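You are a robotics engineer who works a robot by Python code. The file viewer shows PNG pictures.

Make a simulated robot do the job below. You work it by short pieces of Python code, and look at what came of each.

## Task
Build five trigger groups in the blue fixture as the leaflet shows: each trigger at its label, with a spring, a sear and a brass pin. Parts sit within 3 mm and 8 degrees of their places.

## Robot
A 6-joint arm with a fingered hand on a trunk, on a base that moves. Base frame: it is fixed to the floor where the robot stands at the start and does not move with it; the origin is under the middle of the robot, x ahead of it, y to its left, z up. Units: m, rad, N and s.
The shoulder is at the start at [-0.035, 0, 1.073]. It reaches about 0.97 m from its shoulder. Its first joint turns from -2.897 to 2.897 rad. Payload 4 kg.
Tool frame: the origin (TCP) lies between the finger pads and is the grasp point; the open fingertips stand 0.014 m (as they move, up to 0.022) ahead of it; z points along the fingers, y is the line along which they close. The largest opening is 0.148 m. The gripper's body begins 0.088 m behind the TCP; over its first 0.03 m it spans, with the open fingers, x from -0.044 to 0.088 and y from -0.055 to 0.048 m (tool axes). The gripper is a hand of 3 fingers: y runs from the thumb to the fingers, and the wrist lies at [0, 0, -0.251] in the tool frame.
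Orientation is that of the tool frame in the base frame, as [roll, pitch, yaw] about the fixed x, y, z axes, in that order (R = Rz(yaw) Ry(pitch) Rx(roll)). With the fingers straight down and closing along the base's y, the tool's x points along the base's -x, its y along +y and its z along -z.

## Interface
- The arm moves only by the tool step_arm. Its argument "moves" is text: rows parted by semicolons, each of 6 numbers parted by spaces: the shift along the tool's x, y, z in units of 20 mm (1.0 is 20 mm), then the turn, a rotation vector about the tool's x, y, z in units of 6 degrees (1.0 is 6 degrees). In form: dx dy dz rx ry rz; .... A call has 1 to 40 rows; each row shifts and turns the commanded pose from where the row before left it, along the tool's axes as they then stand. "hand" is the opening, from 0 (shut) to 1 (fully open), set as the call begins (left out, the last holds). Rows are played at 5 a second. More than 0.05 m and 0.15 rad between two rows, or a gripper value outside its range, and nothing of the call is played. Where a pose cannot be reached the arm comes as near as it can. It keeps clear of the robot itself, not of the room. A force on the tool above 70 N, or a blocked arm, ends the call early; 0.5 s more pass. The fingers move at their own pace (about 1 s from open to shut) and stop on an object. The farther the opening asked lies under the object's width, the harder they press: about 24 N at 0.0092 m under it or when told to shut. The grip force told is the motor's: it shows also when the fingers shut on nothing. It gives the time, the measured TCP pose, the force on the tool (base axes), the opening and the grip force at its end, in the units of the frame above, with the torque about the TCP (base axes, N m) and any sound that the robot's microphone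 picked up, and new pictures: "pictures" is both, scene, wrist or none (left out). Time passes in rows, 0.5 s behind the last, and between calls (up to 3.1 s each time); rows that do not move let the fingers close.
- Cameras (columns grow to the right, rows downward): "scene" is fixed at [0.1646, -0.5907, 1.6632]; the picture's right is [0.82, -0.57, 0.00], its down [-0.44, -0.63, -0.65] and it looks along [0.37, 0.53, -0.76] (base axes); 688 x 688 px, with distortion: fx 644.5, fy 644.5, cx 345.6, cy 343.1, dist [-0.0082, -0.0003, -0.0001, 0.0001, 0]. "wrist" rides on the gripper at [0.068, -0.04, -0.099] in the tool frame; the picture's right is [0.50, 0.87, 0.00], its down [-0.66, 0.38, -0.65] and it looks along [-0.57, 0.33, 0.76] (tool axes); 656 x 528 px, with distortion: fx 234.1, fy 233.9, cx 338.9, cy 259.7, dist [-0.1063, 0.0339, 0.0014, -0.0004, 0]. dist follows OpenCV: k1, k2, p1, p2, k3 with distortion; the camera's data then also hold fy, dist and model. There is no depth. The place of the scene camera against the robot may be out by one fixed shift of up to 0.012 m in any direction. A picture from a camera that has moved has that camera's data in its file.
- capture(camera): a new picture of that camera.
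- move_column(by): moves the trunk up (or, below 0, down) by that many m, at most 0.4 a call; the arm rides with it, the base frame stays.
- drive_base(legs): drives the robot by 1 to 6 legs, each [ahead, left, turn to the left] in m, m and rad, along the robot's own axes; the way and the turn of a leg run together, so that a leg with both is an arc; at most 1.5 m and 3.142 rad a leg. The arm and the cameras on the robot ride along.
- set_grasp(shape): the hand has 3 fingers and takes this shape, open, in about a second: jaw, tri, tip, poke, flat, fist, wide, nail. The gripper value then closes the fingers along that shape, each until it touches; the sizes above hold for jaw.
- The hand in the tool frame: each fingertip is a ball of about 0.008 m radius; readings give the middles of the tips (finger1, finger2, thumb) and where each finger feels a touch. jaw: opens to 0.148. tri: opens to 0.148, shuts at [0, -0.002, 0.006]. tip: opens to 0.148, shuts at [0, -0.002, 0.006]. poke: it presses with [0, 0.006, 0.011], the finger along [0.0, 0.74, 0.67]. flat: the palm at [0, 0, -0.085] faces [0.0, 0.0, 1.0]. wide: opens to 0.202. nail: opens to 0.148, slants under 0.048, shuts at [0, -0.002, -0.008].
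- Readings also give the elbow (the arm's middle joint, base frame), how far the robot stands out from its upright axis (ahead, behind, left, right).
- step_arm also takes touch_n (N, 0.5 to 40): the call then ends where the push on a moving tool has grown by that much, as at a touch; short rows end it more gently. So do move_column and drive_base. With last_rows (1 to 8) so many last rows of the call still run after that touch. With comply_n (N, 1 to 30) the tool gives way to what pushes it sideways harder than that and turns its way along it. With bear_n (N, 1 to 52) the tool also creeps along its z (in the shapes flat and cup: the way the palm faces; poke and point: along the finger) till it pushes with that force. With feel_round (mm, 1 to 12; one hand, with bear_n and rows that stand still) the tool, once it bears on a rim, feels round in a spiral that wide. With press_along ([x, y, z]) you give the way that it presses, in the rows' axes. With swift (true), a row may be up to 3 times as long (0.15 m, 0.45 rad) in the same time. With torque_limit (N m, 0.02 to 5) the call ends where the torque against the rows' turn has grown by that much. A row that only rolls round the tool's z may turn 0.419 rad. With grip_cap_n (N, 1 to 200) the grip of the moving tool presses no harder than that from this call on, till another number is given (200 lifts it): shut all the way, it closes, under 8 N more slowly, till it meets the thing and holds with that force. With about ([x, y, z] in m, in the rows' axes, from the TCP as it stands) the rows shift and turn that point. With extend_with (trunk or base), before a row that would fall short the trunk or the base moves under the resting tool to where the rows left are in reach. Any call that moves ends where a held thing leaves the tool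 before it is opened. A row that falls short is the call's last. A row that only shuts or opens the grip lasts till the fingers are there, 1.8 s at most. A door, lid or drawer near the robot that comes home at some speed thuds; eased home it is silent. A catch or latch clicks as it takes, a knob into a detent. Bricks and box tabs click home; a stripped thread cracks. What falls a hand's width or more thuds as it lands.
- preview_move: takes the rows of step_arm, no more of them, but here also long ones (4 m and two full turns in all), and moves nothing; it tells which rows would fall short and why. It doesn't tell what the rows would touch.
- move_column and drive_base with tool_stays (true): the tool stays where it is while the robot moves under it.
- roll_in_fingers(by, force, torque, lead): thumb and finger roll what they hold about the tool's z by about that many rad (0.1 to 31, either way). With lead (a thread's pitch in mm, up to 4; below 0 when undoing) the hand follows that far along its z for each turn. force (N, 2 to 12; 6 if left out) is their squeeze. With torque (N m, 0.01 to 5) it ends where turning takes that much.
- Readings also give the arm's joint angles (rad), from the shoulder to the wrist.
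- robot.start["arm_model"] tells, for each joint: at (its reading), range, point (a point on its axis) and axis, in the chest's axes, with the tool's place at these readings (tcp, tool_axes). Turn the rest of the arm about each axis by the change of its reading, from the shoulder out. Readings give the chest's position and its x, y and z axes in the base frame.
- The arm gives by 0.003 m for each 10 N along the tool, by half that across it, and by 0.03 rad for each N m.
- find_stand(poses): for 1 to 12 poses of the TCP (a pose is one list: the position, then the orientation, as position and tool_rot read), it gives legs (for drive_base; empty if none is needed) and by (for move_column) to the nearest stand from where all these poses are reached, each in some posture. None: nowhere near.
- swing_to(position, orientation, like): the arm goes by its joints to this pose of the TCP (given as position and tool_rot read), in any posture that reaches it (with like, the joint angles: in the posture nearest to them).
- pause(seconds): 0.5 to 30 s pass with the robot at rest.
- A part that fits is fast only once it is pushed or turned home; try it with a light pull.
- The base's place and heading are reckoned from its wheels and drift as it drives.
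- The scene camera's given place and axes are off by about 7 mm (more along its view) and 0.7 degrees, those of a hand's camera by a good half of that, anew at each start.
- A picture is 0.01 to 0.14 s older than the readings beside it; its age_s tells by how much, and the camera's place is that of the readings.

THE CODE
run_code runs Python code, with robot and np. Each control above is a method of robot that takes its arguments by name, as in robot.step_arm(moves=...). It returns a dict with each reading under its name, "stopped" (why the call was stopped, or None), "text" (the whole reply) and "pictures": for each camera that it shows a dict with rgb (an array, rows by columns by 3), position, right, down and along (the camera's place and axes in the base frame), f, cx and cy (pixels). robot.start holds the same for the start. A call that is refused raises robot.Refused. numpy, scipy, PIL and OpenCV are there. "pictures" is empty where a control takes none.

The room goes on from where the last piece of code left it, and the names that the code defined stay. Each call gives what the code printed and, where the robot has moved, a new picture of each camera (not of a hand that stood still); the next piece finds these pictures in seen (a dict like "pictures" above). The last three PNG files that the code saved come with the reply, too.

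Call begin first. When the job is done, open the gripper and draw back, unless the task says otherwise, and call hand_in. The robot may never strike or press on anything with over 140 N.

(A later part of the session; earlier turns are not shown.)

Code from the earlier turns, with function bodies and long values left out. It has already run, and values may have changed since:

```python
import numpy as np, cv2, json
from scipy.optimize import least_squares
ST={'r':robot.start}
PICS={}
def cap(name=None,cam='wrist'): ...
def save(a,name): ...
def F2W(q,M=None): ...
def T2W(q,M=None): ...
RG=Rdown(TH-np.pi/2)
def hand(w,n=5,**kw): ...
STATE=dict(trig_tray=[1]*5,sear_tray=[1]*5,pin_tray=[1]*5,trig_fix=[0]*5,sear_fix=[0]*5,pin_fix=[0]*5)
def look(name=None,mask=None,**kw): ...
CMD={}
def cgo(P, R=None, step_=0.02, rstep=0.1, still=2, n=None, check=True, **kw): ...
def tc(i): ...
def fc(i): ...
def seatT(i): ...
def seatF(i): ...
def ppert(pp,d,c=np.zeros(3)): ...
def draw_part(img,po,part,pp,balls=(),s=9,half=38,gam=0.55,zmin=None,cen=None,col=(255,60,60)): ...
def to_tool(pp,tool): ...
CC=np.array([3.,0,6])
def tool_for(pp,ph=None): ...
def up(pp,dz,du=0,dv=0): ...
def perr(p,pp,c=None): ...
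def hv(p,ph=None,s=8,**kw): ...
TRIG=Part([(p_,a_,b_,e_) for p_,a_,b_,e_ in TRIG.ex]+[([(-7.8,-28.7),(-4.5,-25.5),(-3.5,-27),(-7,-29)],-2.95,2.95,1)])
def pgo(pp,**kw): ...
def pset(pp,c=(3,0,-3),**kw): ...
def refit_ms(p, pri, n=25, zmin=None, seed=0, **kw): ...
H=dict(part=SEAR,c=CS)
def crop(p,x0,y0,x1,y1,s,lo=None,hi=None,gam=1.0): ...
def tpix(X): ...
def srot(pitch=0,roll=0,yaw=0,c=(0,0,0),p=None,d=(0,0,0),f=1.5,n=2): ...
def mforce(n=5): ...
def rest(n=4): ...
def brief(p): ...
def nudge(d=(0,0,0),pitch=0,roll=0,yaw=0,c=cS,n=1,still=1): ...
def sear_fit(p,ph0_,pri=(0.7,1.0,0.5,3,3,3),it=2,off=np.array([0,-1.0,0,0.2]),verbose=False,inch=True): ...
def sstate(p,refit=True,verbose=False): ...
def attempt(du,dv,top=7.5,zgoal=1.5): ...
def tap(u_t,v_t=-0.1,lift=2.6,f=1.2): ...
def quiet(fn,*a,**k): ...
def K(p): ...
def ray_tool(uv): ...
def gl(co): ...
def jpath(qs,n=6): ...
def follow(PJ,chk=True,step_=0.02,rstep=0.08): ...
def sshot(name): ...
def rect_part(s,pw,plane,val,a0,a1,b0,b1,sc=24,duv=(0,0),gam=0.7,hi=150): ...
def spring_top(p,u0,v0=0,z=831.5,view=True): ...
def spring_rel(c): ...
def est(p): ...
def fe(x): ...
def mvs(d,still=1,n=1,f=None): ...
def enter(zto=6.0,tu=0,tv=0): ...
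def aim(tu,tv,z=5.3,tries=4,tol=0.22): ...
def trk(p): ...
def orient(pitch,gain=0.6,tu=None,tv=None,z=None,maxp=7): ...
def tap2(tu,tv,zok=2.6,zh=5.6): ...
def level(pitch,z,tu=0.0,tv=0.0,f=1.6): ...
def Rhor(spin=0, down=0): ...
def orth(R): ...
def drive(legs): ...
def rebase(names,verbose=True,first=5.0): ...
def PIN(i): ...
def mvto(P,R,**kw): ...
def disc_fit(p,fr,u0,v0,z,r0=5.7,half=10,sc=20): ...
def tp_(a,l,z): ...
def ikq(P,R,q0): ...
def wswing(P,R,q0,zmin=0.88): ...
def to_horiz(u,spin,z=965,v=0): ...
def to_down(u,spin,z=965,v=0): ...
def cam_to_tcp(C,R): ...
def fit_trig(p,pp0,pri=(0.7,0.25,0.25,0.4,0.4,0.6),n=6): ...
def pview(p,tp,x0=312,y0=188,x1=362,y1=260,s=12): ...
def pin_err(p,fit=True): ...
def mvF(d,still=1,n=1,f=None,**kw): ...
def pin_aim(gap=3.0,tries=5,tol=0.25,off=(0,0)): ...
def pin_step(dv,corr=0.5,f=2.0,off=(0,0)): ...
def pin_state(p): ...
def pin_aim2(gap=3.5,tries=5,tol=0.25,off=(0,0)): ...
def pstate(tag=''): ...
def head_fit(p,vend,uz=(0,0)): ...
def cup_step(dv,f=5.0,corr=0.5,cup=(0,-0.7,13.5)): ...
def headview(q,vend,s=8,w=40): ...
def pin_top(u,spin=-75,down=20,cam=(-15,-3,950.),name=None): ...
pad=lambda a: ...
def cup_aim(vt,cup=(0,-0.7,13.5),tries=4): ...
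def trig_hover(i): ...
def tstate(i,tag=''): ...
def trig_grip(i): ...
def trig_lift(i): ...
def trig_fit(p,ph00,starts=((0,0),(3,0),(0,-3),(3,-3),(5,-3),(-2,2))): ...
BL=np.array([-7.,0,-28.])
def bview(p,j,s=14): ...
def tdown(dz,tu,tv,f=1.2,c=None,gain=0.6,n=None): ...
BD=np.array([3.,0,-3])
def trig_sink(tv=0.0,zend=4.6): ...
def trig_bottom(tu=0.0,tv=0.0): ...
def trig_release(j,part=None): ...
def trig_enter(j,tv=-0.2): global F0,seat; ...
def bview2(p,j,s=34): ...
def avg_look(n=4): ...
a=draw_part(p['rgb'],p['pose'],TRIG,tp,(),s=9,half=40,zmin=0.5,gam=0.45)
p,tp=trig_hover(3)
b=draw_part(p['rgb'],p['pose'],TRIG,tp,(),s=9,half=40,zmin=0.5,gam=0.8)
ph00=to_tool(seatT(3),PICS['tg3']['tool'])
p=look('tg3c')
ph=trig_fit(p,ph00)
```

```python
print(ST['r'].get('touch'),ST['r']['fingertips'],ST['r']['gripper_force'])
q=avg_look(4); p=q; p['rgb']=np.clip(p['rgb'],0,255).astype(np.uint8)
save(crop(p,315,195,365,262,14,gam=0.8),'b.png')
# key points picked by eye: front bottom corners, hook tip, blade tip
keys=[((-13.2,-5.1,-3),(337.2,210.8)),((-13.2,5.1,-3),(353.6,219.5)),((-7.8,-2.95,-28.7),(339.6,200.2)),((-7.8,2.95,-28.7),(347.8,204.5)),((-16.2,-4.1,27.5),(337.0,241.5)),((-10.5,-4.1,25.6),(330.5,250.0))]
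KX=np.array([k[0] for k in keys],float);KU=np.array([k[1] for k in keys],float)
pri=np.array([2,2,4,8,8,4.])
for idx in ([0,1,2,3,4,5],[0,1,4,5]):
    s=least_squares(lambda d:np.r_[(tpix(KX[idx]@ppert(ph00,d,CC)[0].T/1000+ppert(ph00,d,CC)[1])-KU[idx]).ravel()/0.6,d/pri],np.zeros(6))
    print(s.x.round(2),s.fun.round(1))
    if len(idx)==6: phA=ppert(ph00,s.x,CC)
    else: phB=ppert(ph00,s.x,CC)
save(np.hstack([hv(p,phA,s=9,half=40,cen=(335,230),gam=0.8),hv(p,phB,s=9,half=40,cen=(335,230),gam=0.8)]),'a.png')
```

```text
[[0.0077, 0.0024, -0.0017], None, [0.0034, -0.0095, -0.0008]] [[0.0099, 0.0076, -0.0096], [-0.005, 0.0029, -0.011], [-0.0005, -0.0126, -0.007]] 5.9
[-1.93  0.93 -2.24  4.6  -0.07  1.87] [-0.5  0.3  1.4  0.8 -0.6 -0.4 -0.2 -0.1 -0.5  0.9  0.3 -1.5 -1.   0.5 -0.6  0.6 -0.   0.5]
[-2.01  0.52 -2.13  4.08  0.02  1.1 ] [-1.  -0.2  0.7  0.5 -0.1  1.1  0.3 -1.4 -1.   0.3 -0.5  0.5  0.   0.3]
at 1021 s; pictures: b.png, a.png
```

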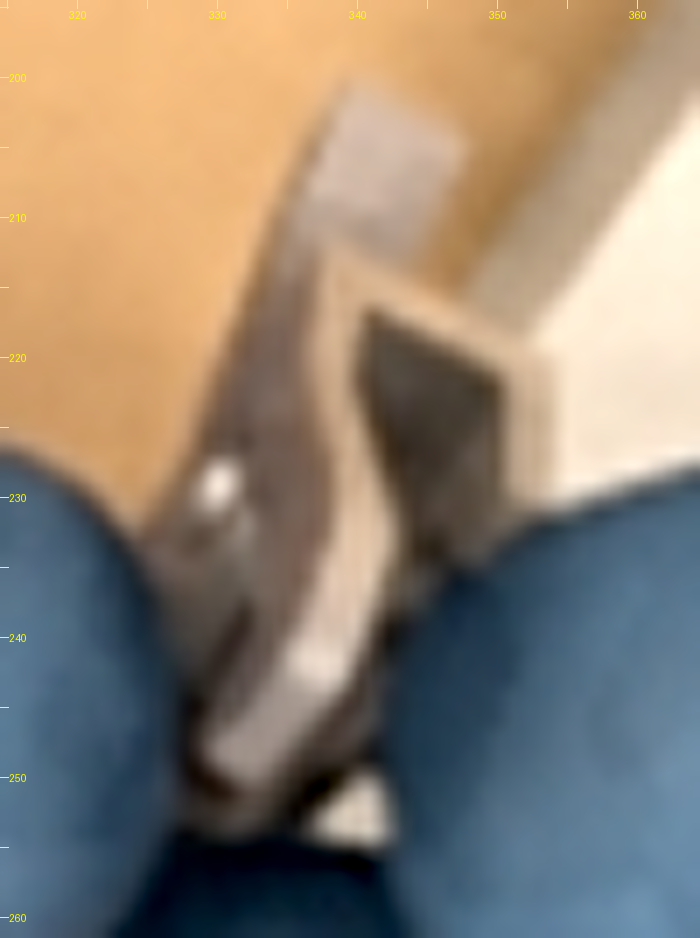

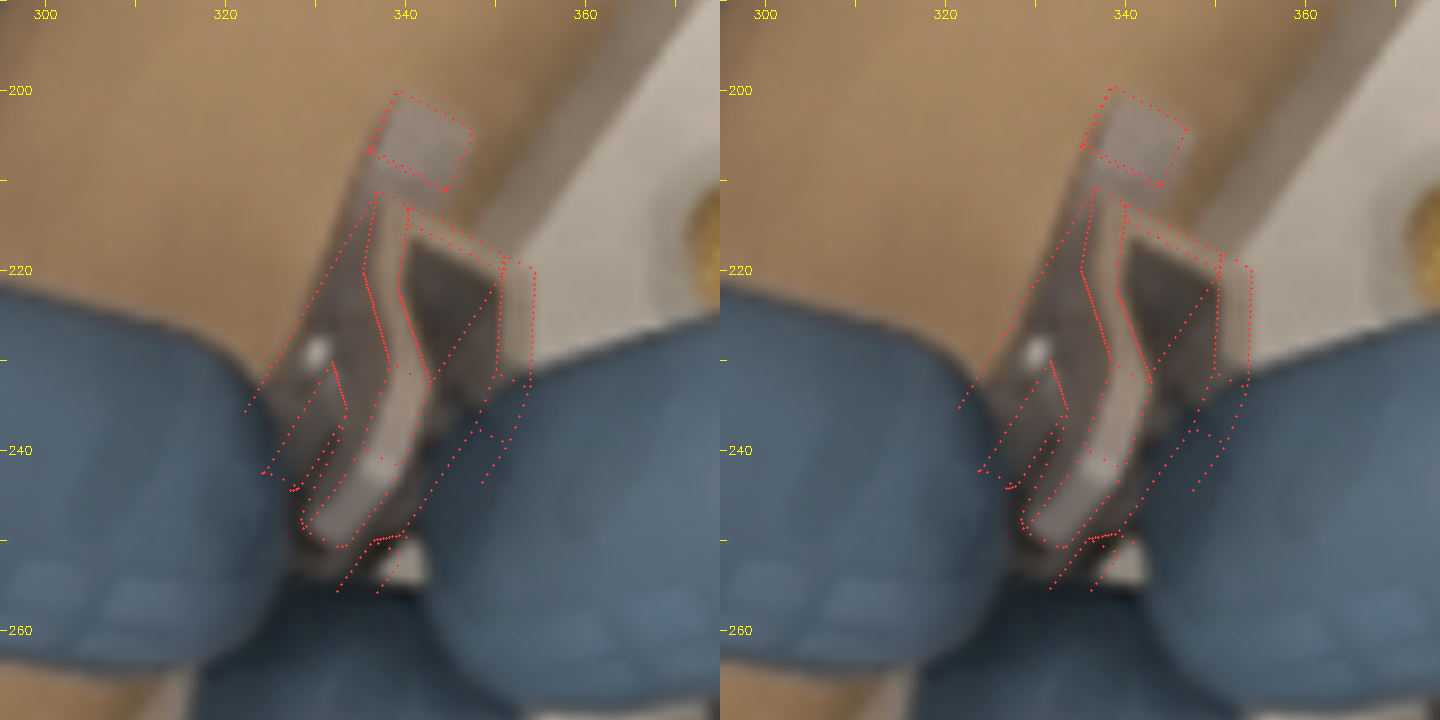

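```python
TC=np.array([[0.0077,0.0024,-0.0017],[0.0034,-0.0095,-0.0008]])
def resid(d):
    ph=ppert(ph00,d,CC); L=(TC-ph[1])@ph[0]*1000
    return np.r_[(tpix(KX@ph[0].T/1000+ph[1])-KU).ravel()/0.6,d/np.array([8,5,12,8,8,4.]),(L[0,1]-5.1)/0.8,(L[1,1]+5.1)/0.8,(L[:,2]-10.8)/1.5]
s=least_squares(resid,np.array([3,2,-8,4,0,0.])); print(s.x.round(2),s.fun.round(1))
H['ph']=ppert(ph00,s.x,CC); print(((TC-H['ph'][1])@H['ph'][0]*1000).round(1))
ph,inf=refit_ms(p,(1,0.6,1.5,1.5,1.5,1.5),n=8); print(inf); 
save(np.hstack([hv(p,s=9,half=40,cen=(335,230),gam=0.8),hv(p,ph,s=9,half=40,cen=(335,230),gam=0.8)]),'a.png')
```

```text
[ 1.47  2.82 -8.57  4.19  1.44  1.64] [-0.   1.3  0.1  0.9 -0.1 -0.6 -0.3 -0.6 -0.7  1.2  0.8 -2.5  0.2  0.6 -0.7  0.5  0.2  0.4  0.9 -1.4 -0.8 -0.7]
[[-4.6  5.8  9.6]
 [-0.7 -6.2  9.7]]
{'d': array([-0.27,  0.06,  0.13,  0.42, -0.09, -0.65]), 'sd': array([0.53, 0.29, 0.93, 0.32, 0.58, 0.72]), 'sc': np.float64(193.69945537135854), 'n': 416, 'inl': 0.63}
at 1021 s; pictures: a.png
```

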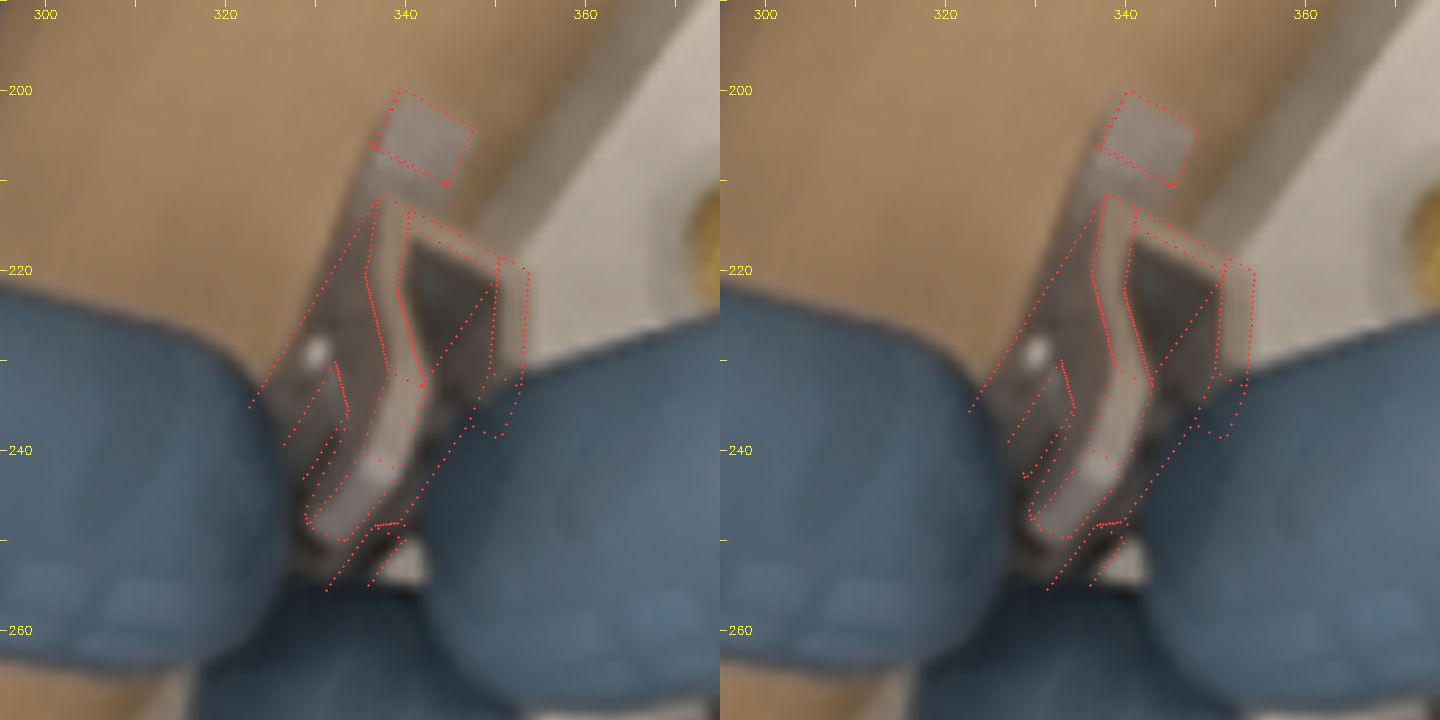

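```python
H['ph']=ph
seat=seatF(1); H['i']=1; H['seat']=seat
pgo(up(seat,45,2,40),still=1,step_=0.008,rstep=0.02)
pgo(up(seat,38,2,0),still=1,step_=0.006)
p,e=pset(up(seat,33,2,0.2),c=BL,tol=(0.6,0.4,0.8),step_=0.005); print(perr(p,seat,BL),ST['r'].get('touch'),ST['r']['width'])
F0=rest(6); q=avg_look(3)
save(bview2(q,1,25),'a.png'); save(hv(p,s=9,half=42,cen=(335,228),gam=0.7),'b.png')
```

```text
(array([ 2.12, -0.15, 33.55]), array([ 0.1, -0.1, -0. ])) [[0.0087, 0.0016, -0.0041], None, [0.0042, -0.0075, 0.0002]] 0.0069
at 1032 s; pictures: scene, wrist, a.png, b.png
```

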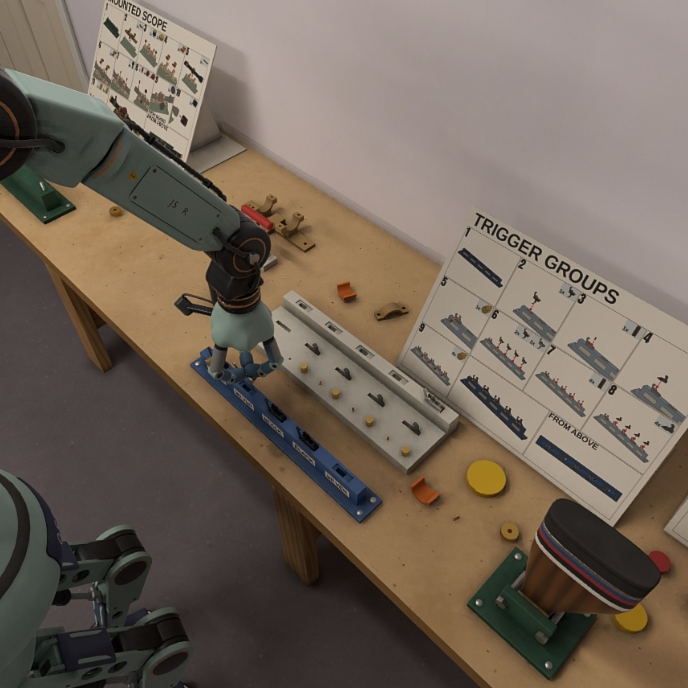

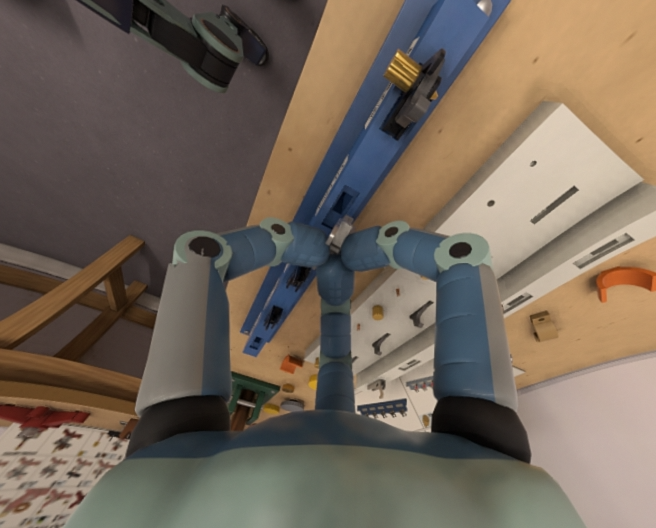

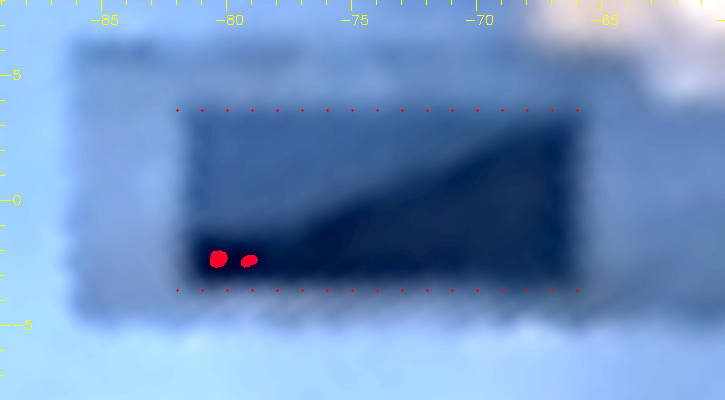

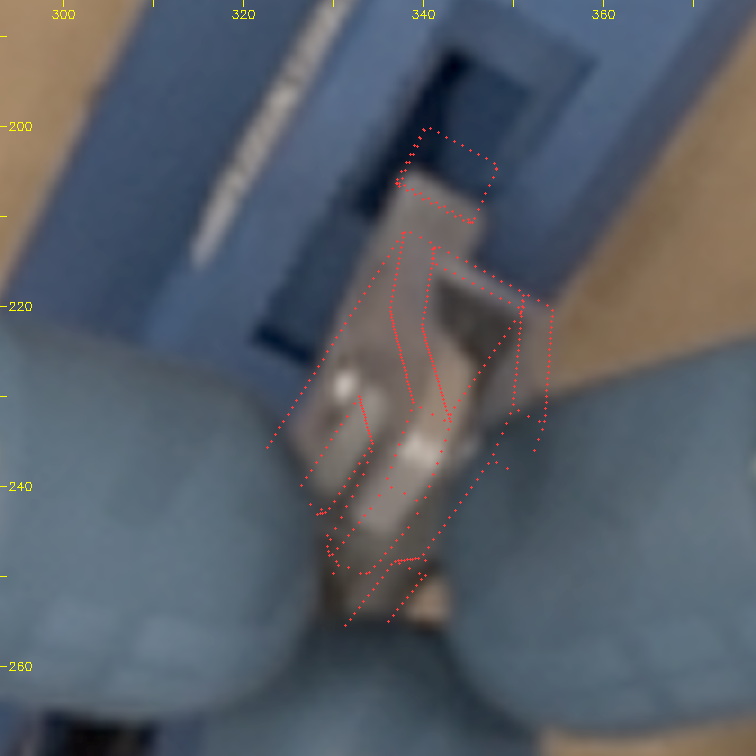

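```python
KU=np.array([(338.3,211.8),(353.8,219.8),(338.0,205.0),(346.5,209.0),(339.8,236.0),(334.0,244.8)])
TC=np.array([[0.0087,0.0016,-0.0041],[0.0042,-0.0075,0.0002]])
def resid(d):
    ph=ppert(ph00,d,CC); L=(TC-ph[1])@ph[0]*1000
    return np.r_[(tpix(KX@ph[0].T/1000+ph[1])-KU).ravel()/0.6,d/np.array([8,5,12,12,12,4.]),(L[0,1]-5.1)/1.0,(L[1,1]+5.1)/1.0,(L[:,2]-11.2)/2.0]
s=least_squares(resid,np.array([3,2,-8,4,-5,0.])); print(s.x.round(2),s.fun.round(1))
H['ph']=ppert(ph00,s.x,CC); print(((TC-H['ph'][1])@H['ph'][0]*1000).round(1))
ph,inf=refit_ms(p,(1,0.6,1.5,1.5,1.5,1.5),n=8); print(inf); 
save(np.hstack([hv(p,s=9,half=40,cen=(335,230),gam=0.8),hv(p,ph,s=9,half=40,cen=(335,230),gam=0.8)]),'a.png')
print(perr(p,seat,BL))
```

```text
[ 1.18  3.6  -7.92  4.89 -4.76  2.62] [-1.3  0.8  0.4  1.1  0.6 -0.6 -0.2 -0.5  0.1  0.4  0.2 -1.3  0.1  0.7 -0.7  0.4 -0.4  0.7 -0.5  0.1  0.5 -1.4]
[[-4.7  4.6 12.3]
 [-1.  -5.   8.5]]
{'d': array([ 0.54,  0.02, -1.88, -0.18, -0.55, -1.23]), 'sd': array([0.42, 0.29, 1.07, 0.35, 0.4 , 0.78]), 'sc': np.float64(130.61905321217026), 'n': 437, 'inl': 0.38}
(array([ 5.75,  0.47, 33.13]), array([ 0.3, -6.1,  1.9]))
at 1032 s; pictures: a.png
```

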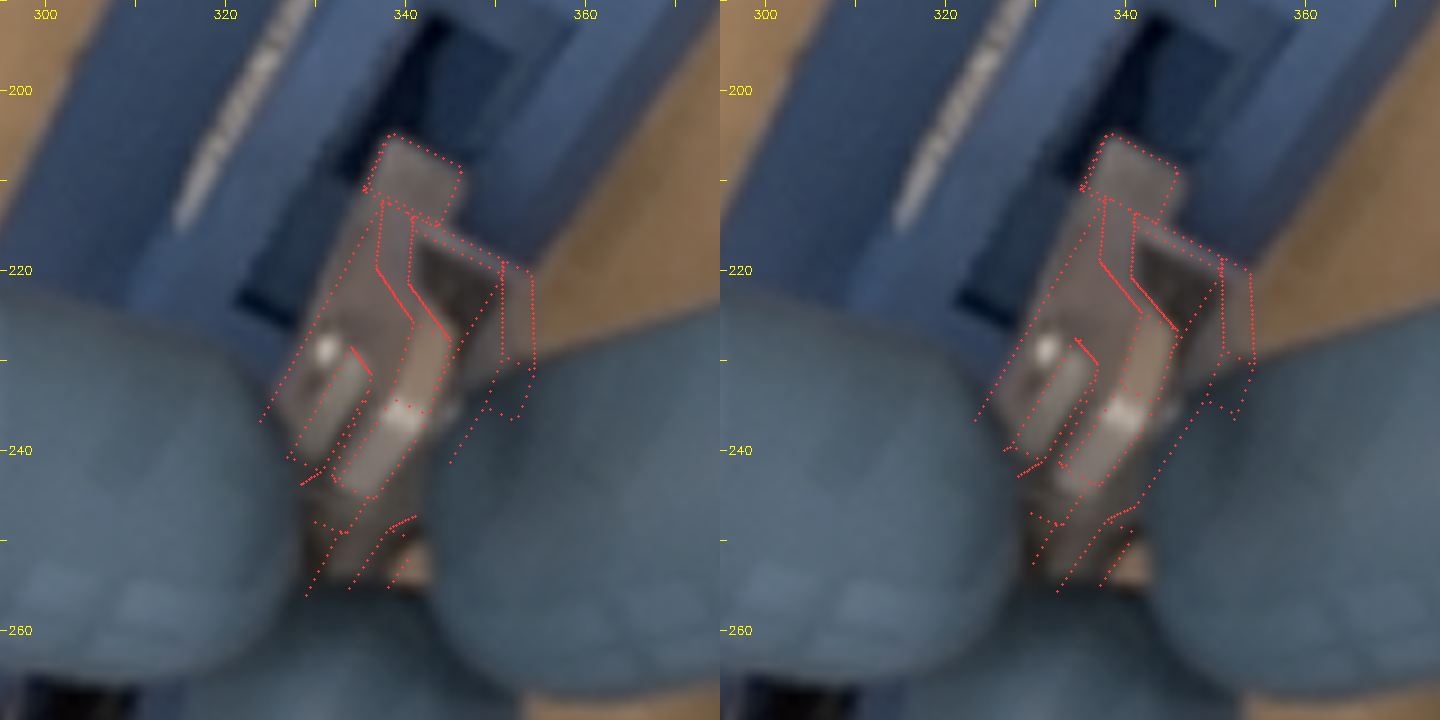

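```python
mvF((-2.8,-0.5,-3.0),n=2,still=2); p=look(); print(perr(p,seat,BL),ST['r'].get('touch'),ST['r']['width'])
def avg_look(n=3):
    p=look(); ims=[p['rgb'].astype(np.float32)]+[cap()['rgb'].astype(np.float32) for _ in range(n-1)]
    p['rgb']=np.clip(np.mean(ims,0)+0.5,0,255).astype(np.uint8); return p
q=avg_look(3)
save(bview2(q,1,25),'a.png'); save(hv(q,s=9,half=42,cen=(335,228),gam=0.7),'b.png')
```

```text
(array([ 4.  ,  0.14, 30.38]), array([ 0.2, -6.1,  1.9])) [[0.0059, 0.0017, -0.0043], [-0.0042, 0.0038, -0.0039], [0.0053, -0.0084, -0.0006]] 0.006
at 1033 s; pictures: scene, wrist, a.png, b.png
```

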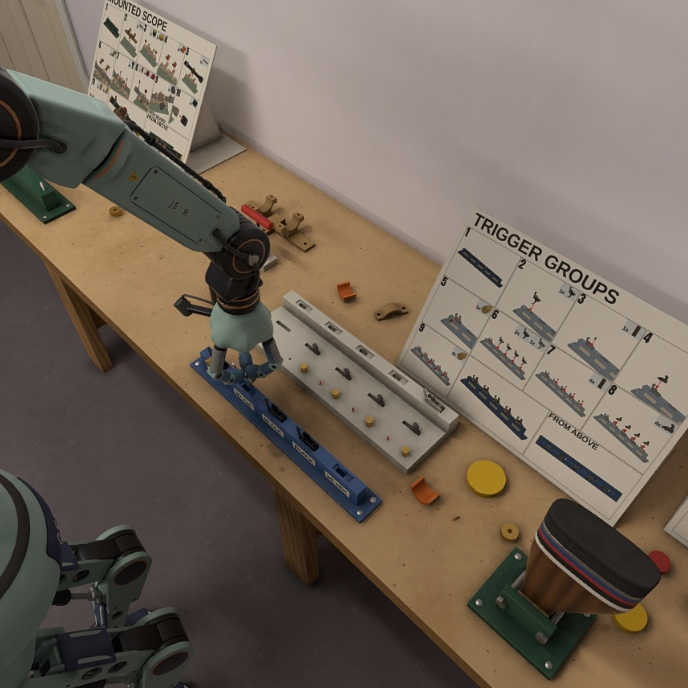

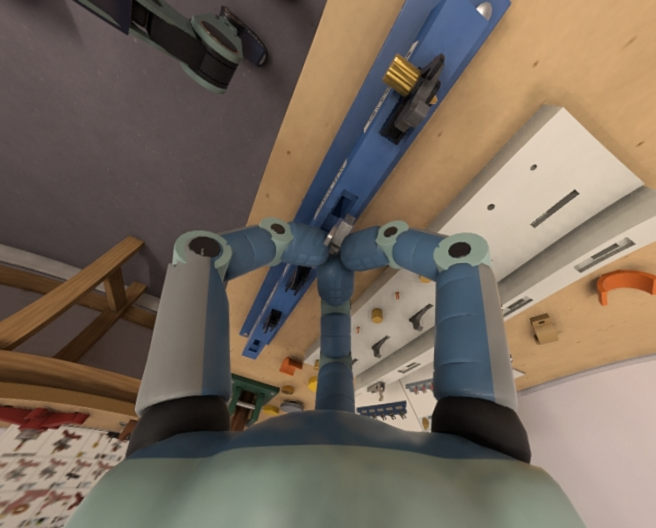

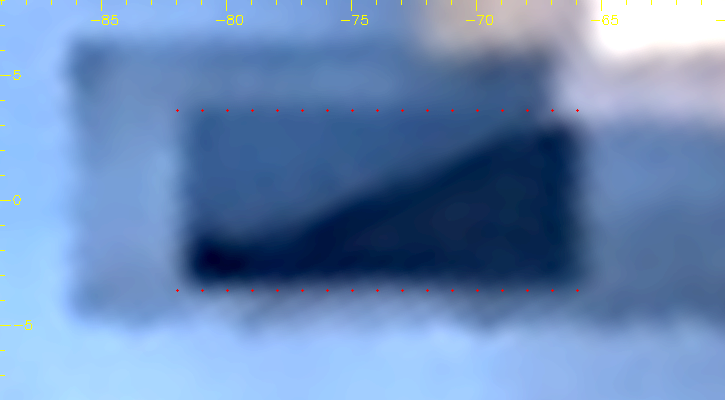

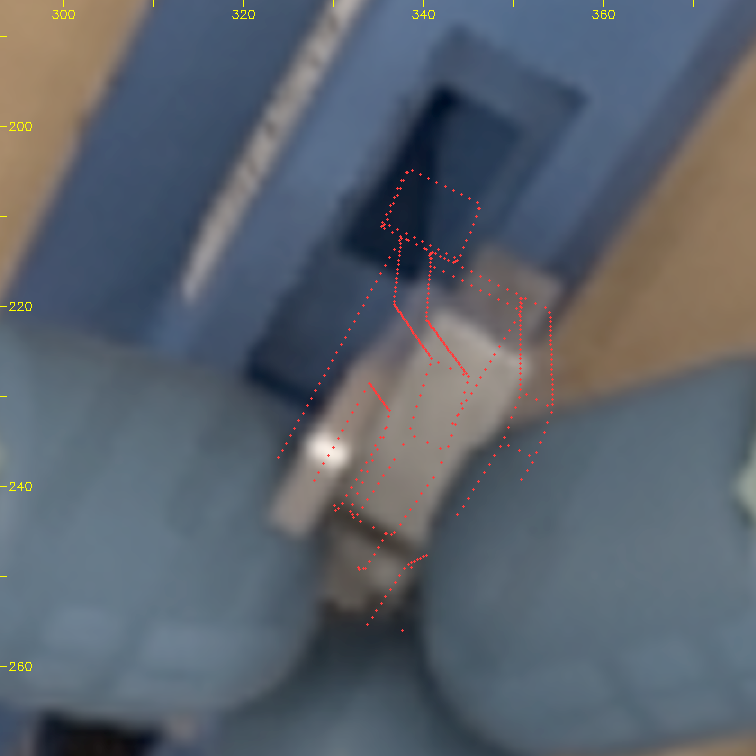

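```python
print(ST['r']['fingertips'],ST['r']['force'],ST['r']['gripper_force'])
KX2=np.array([(-13.2,-3.05,-1),(-13.2,3.05,-1),(-7.8,-2.95,-28.7),(-7.8,2.95,-28.7),(-16.2,-4.1,27.5),(-10.5,-4.1,25.6)],float)
KU2=np.array([(342.0,220.5),(351.2,225.8),(346.8,212.8),(355.3,217.5),(329.2,236.0),(324.6,244.3)])
TC=np.array([[0.0059,0.0017,-0.0043],[0.0053,-0.0084,-0.0006]])
def resid(d):
    ph=ppert(ph00,d,CC); L=(TC-ph[1])@ph[0]*1000
    return np.r_[(tpix(KX2@ph[0].T/1000+ph[1])-KU2).ravel()/0.6,d/np.array([8,8,12,25,25,6.]),(L[0,1]-5.1)/1.5,(L[1,1]+5.1)/1.0,(L[:,2]-11.2)/2.0]
s=least_squares(resid,np.array([3,2,-8,15,-5,0.])); print(s.x.round(2),s.fun.round(1))
H['ph']=ppert(ph00,s.x,CC); print(((TC-H['ph'][1])@H['ph'][0]*1000).round(1))
save(np.hstack([crop(q,310,200,370,265,11,gam=0.8),hv(q,s=11,half=32.5,cen=(339.5,232.5),gam=0.8)[:715]]),'a.png')
print(perr(q,seat,BL),perr(q,seat,CC))
```

```text
[[0.0091, 0.0074, -0.0097], [-0.0062, 0.0029, -0.01], [-0.0001, -0.0113, -0.0079]] [-1.6, 0.0, 1.7] 4.3
[ 3.67  4.27 -7.69 16.64 -4.03  3.54] [-0.2 -0.1  0.6  0.5  0.5 -0.  -0.8 -0.2 -0.3  0.1  0.1 -0.3  0.5  0.5 -0.6  0.7 -0.2  0.6  0.1 -0.4  0.  -0.3]
[[-4.4  5.3 11.3]
 [-4.6 -5.5 10.6]]
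(array([ 5.91,  7.65, 31.38]), array([12. , -5.4,  2.9])) (array([ 2.84,  0.92, 31.48]), array([12. , -5.4,  2.9]))
at 1033 s; pictures: a.png
```

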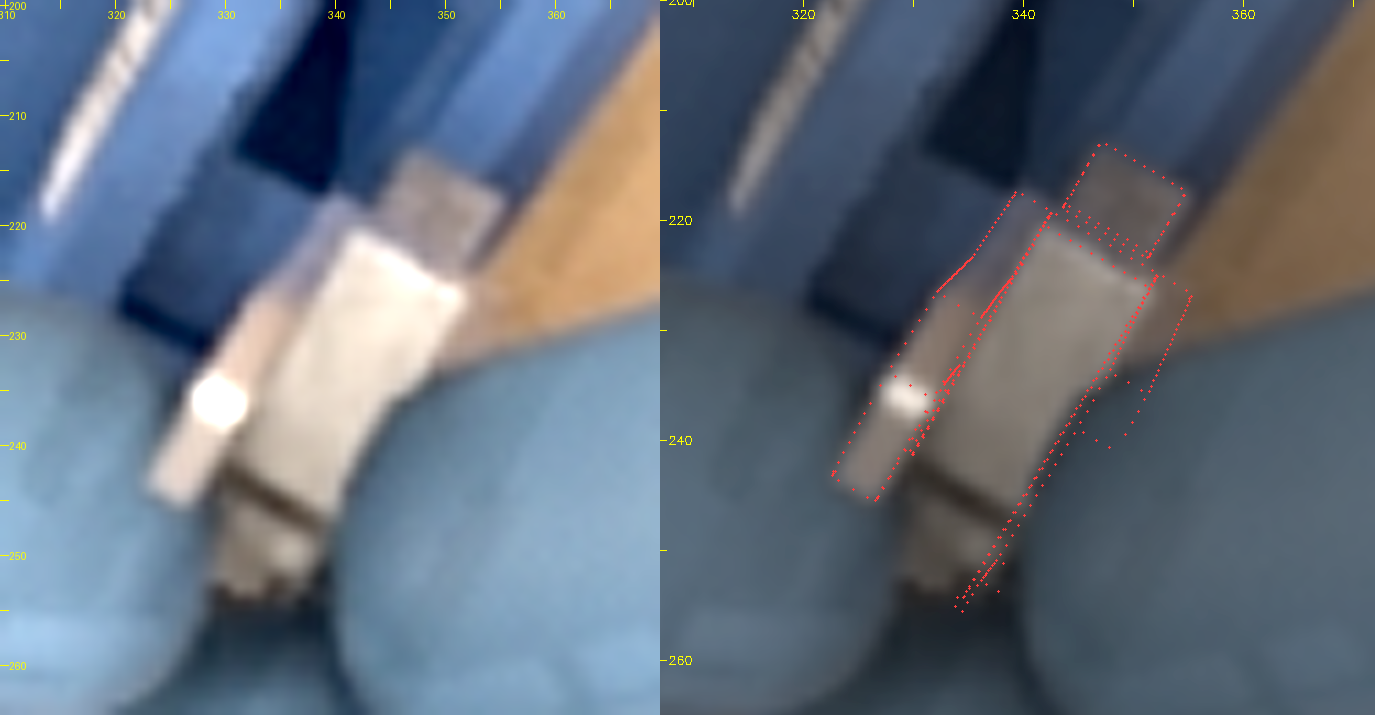

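```python
def part_move(pp_t,p,n=4,still=2,lift=0,f=None):
    # move so that the held part gets to pp_t, using the measured tool pose
    P_,R_=tool_for(pp_t); dR=R_@p['tool'][1].T; Pn=CMD['P']+P_-p['tool'][0]; Rn=dR@CMD['R']
    kw={} if f is None else dict(touch_n=f)
    cgo(Pn,Rn,n=n,still=still,**kw)
mvF((0,0,1.5),n=1,still=0); p=look()
tgt=ppert(up(seat,31.0,3.0,0),np.array([0,0,0,0,-3.,0]),BL)
part_move(tgt,p,n=5,still=2)
q=avg_look(2); print(perr(q,seat,BL),ST['r'].get('touch'),ST['r']['width'])
save(bview2(q,1,25),'a.png'); save(hv(q,s=9,half=42,cen=(335,228),gam=0.7),'b.png')
```

```text
(array([ 1.81, -0.27, 32.23]), array([-0.1, -2.8,  0.1])) [[0.0072, 0.002, -0.0042], [-0.0027, 0.0041, -0.0035], [0.005, -0.008, 0.0003]] 0.0059
at 1035 s; pictures: scene, wrist, a.png, b.png
```

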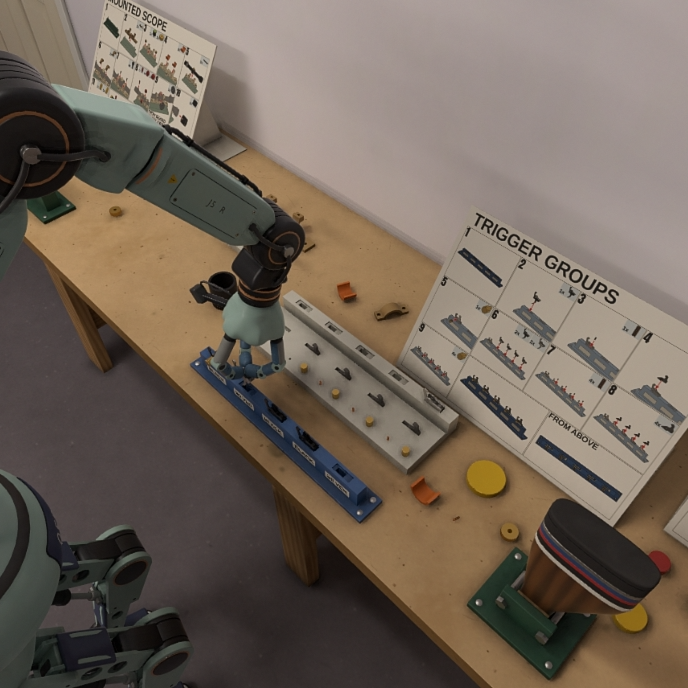

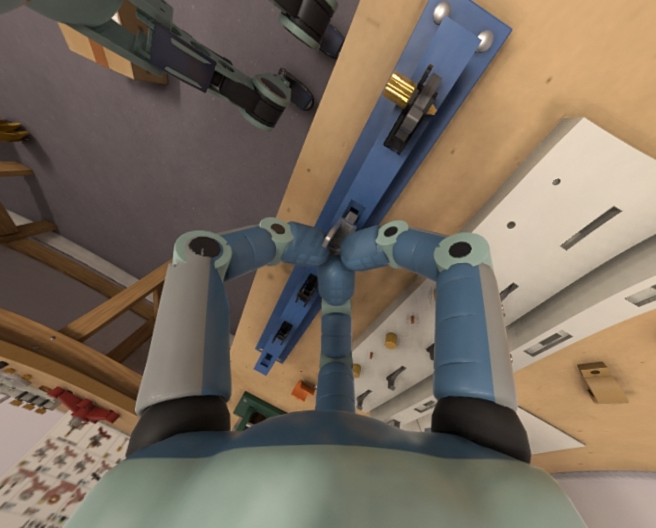

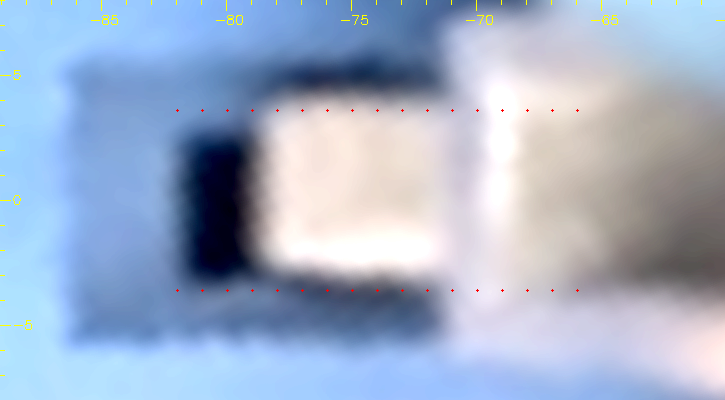

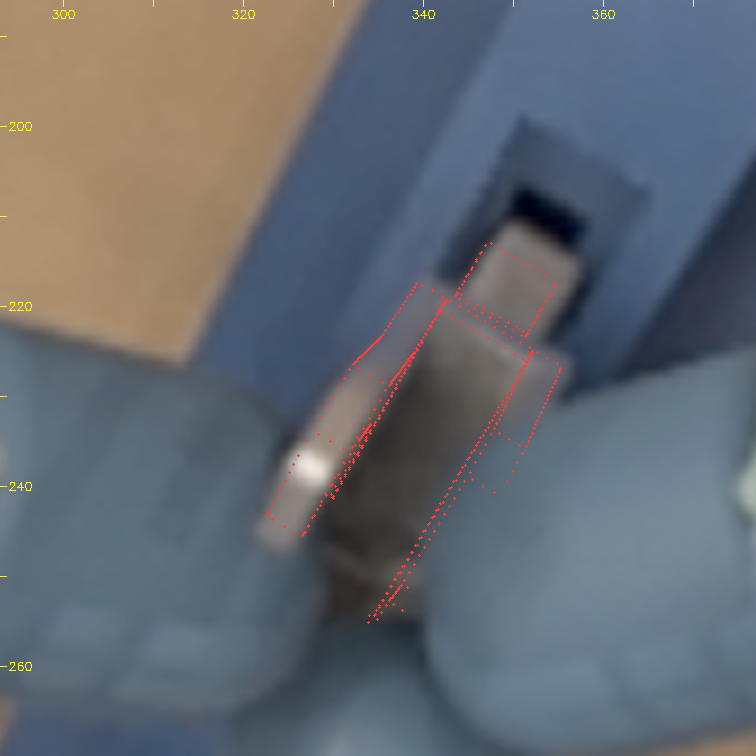

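```python
mvF((2.6,-0.9,-3.5),n=2,still=2)
q=avg_look(2); print(perr(q,seat,BL),ST['r'].get('touch'),ST['r']['width'])
save(bview2(q,1,25),'a.png'); save(hv(q,s=9,half=42,cen=(335,228),gam=0.7),'b.png')
```

```text
(array([ 4.13, -0.28, 28.24]), array([-0. , -2.8,  0.1])) [[0.007, 0.0027, -0.004], [-0.0031, 0.0039, -0.0034], [0.006, -0.0076, 0.0]] 0.0059
at 1036 s; pictures: scene, wrist, a.png, b.png
```

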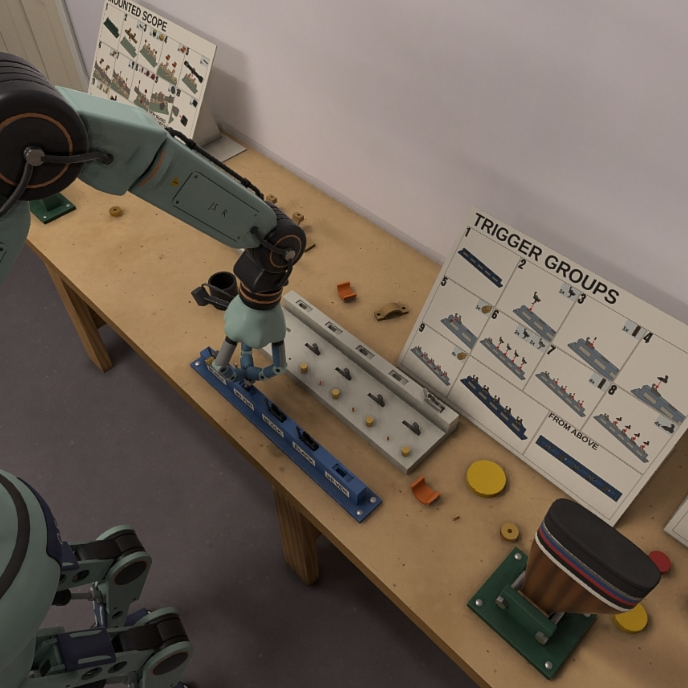

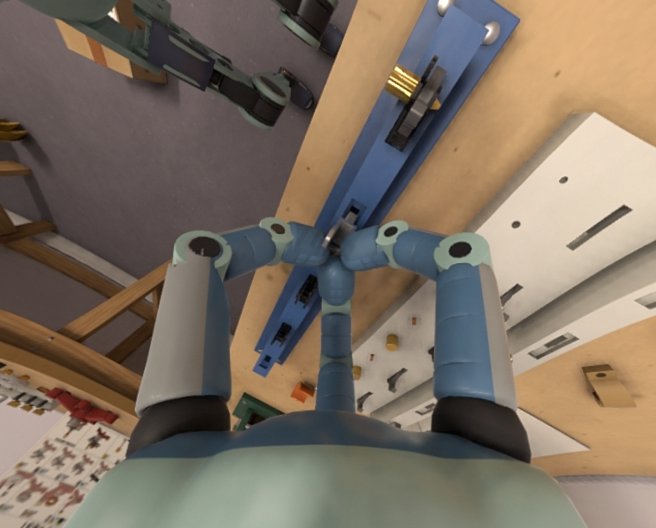

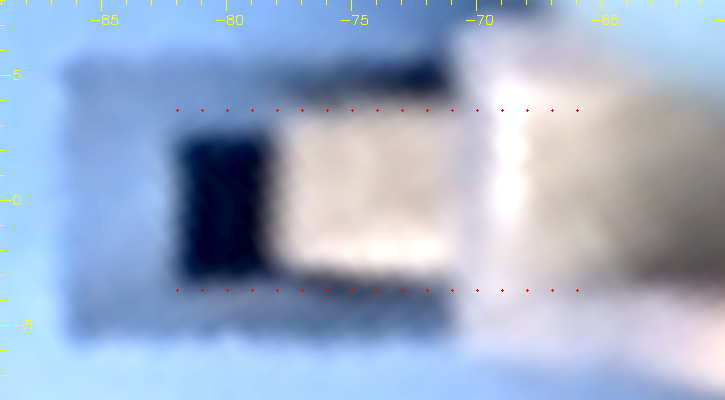

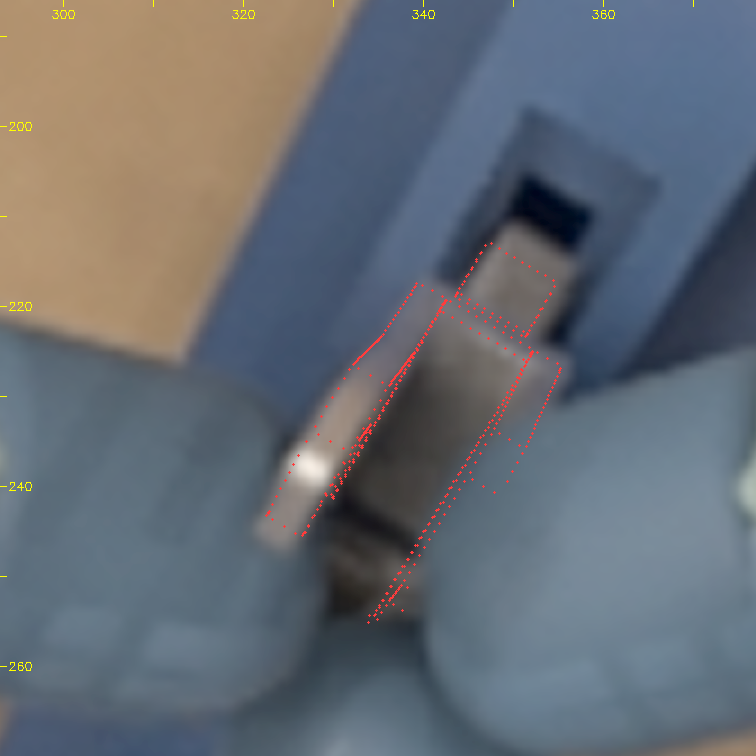

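```python
F0=np.array([0,0,-0.2]); p=look(); vs=[]
for k in range(4):
    ok,e,fo,p=tdown(-1.4,4.0,-0.75,f=1.3); vs.append(bview2(p,1,16))
    if not ok or fo[2]>0.6 or e[2]<23.5: break
save(np.vstack(vs),'a.png')
```

```text
free [ 4.57 -0.65 26.66] [-0.  -2.8  0.1] F [ 0.18 -0.04 -0.19] w 0.0059
free [ 4.61 -0.64 25.68] [-0.1 -2.8  0.1] F [ 0.34  0.03 -0.07] w 0.0059
free [ 4.68 -0.64 24.62] [-0.  -2.8  0.1] F [ 0.06 -0.08  0.01] w 0.0059
free [ 3.95 -1.26 22.34] [-0.  -2.8  0.1] F [-0.1  -0.04 -0.01] w 0.0059
at 1042 s; pictures: scene, wrist, a.png
```

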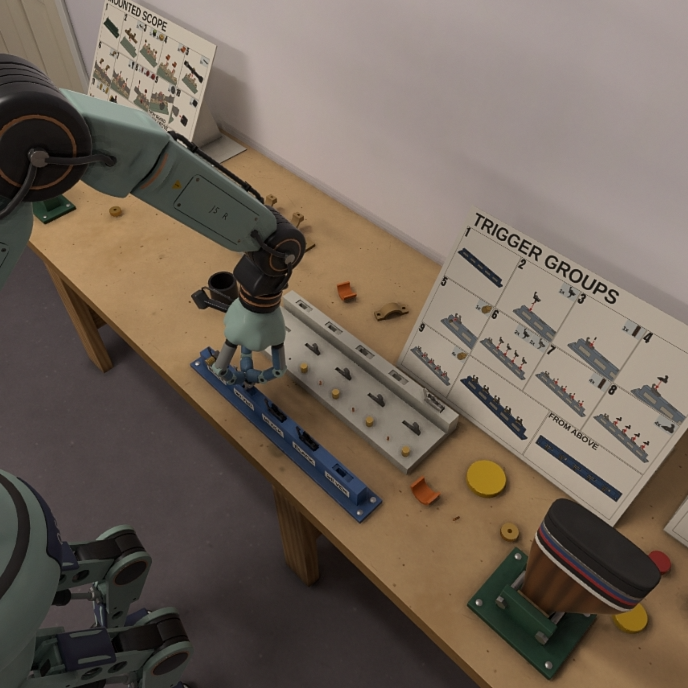

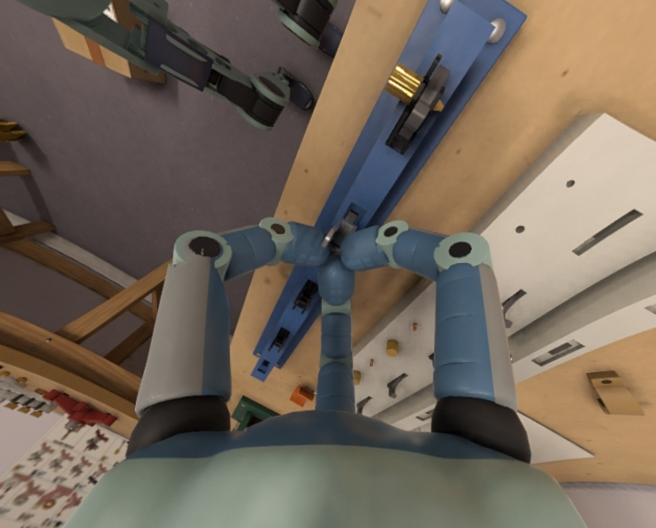

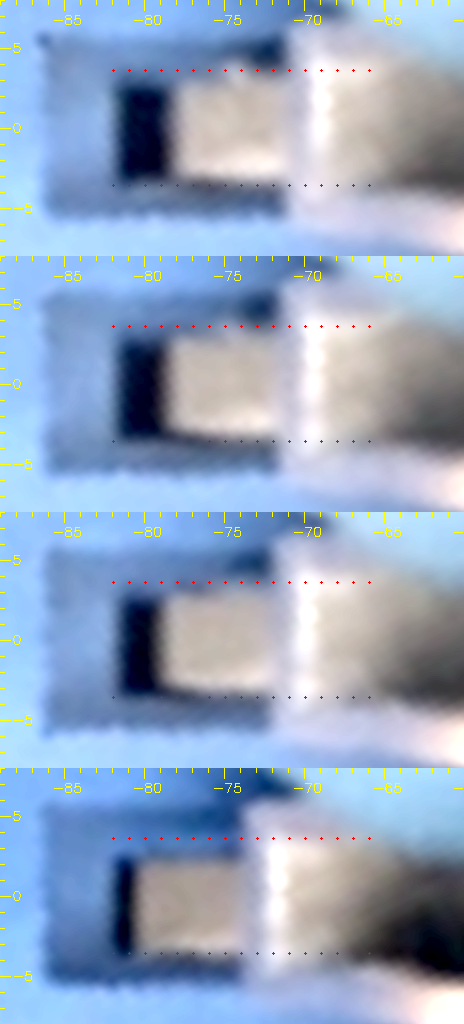

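```python
H['ph']=ppert(H['ph'],np.array([0,0,0,0.5,2.0,0]),np.array([-4.5,0,11.]))
ph,inf=refit_ms(p,(0.4,0.4,0.5,1,1.5,1),n=8); print(inf); H['ph']=ph; print(perr(p,seat,BL),perr(p,seat,BD))
a=hv(p,s=9,half=42,cen=(335,228),gam=0.7)
p=trig_sink(-0.1,zend=5.6)
save(np.hstack([a,hv(p,s=9,half=42,cen=(335,228),gam=0.7)]),'b.png')
```

```text
{'d': array([-0.18,  0.01, -0.12,  0.39,  1.02, -0.05]), 'sd': array([0.24, 0.14, 0.44, 0.26, 0.57, 0.6 ]), 'sc': np.float64(176.80230821845515), 'n': 483, 'inl': 0.51}
(array([ 1.81, -0.67, 22.44]), array([0.8, 0.3, 0.1])) (array([ 1.92, -1.03, 22.39]), array([0.8, 0.3, 0.1]))
free [ 1.61 -0.7  19.63] [0.9 0.3 0.1] F [-0.1   0.06 -0.21] w 0.0059
free [ 1.7  -0.   16.56] [0.8 0.3 0.1] F [ 0.01 -0.28 -0.15] w 0.0059
free [ 0.91 -0.03 13.17] [0.9 0.2 0.1] F [-0.22  0.18 -0.15] w 0.0059
free [ 0.51 -0.69  9.17] [0.9 0.3 0.1] F [-0.08 -0.01  0.53] w 0.0059
free [1.03 0.02 6.3 ] [0.9 0.3 0.1] F [0.04 0.12 0.06] w 0.0058
free [0.97 0.04 5.34] [0.8 0.2 0.1] F [-0.17 -0.24  0.01] w 0.0059
at 1051 s; pictures: scene, wrist, b.png
```

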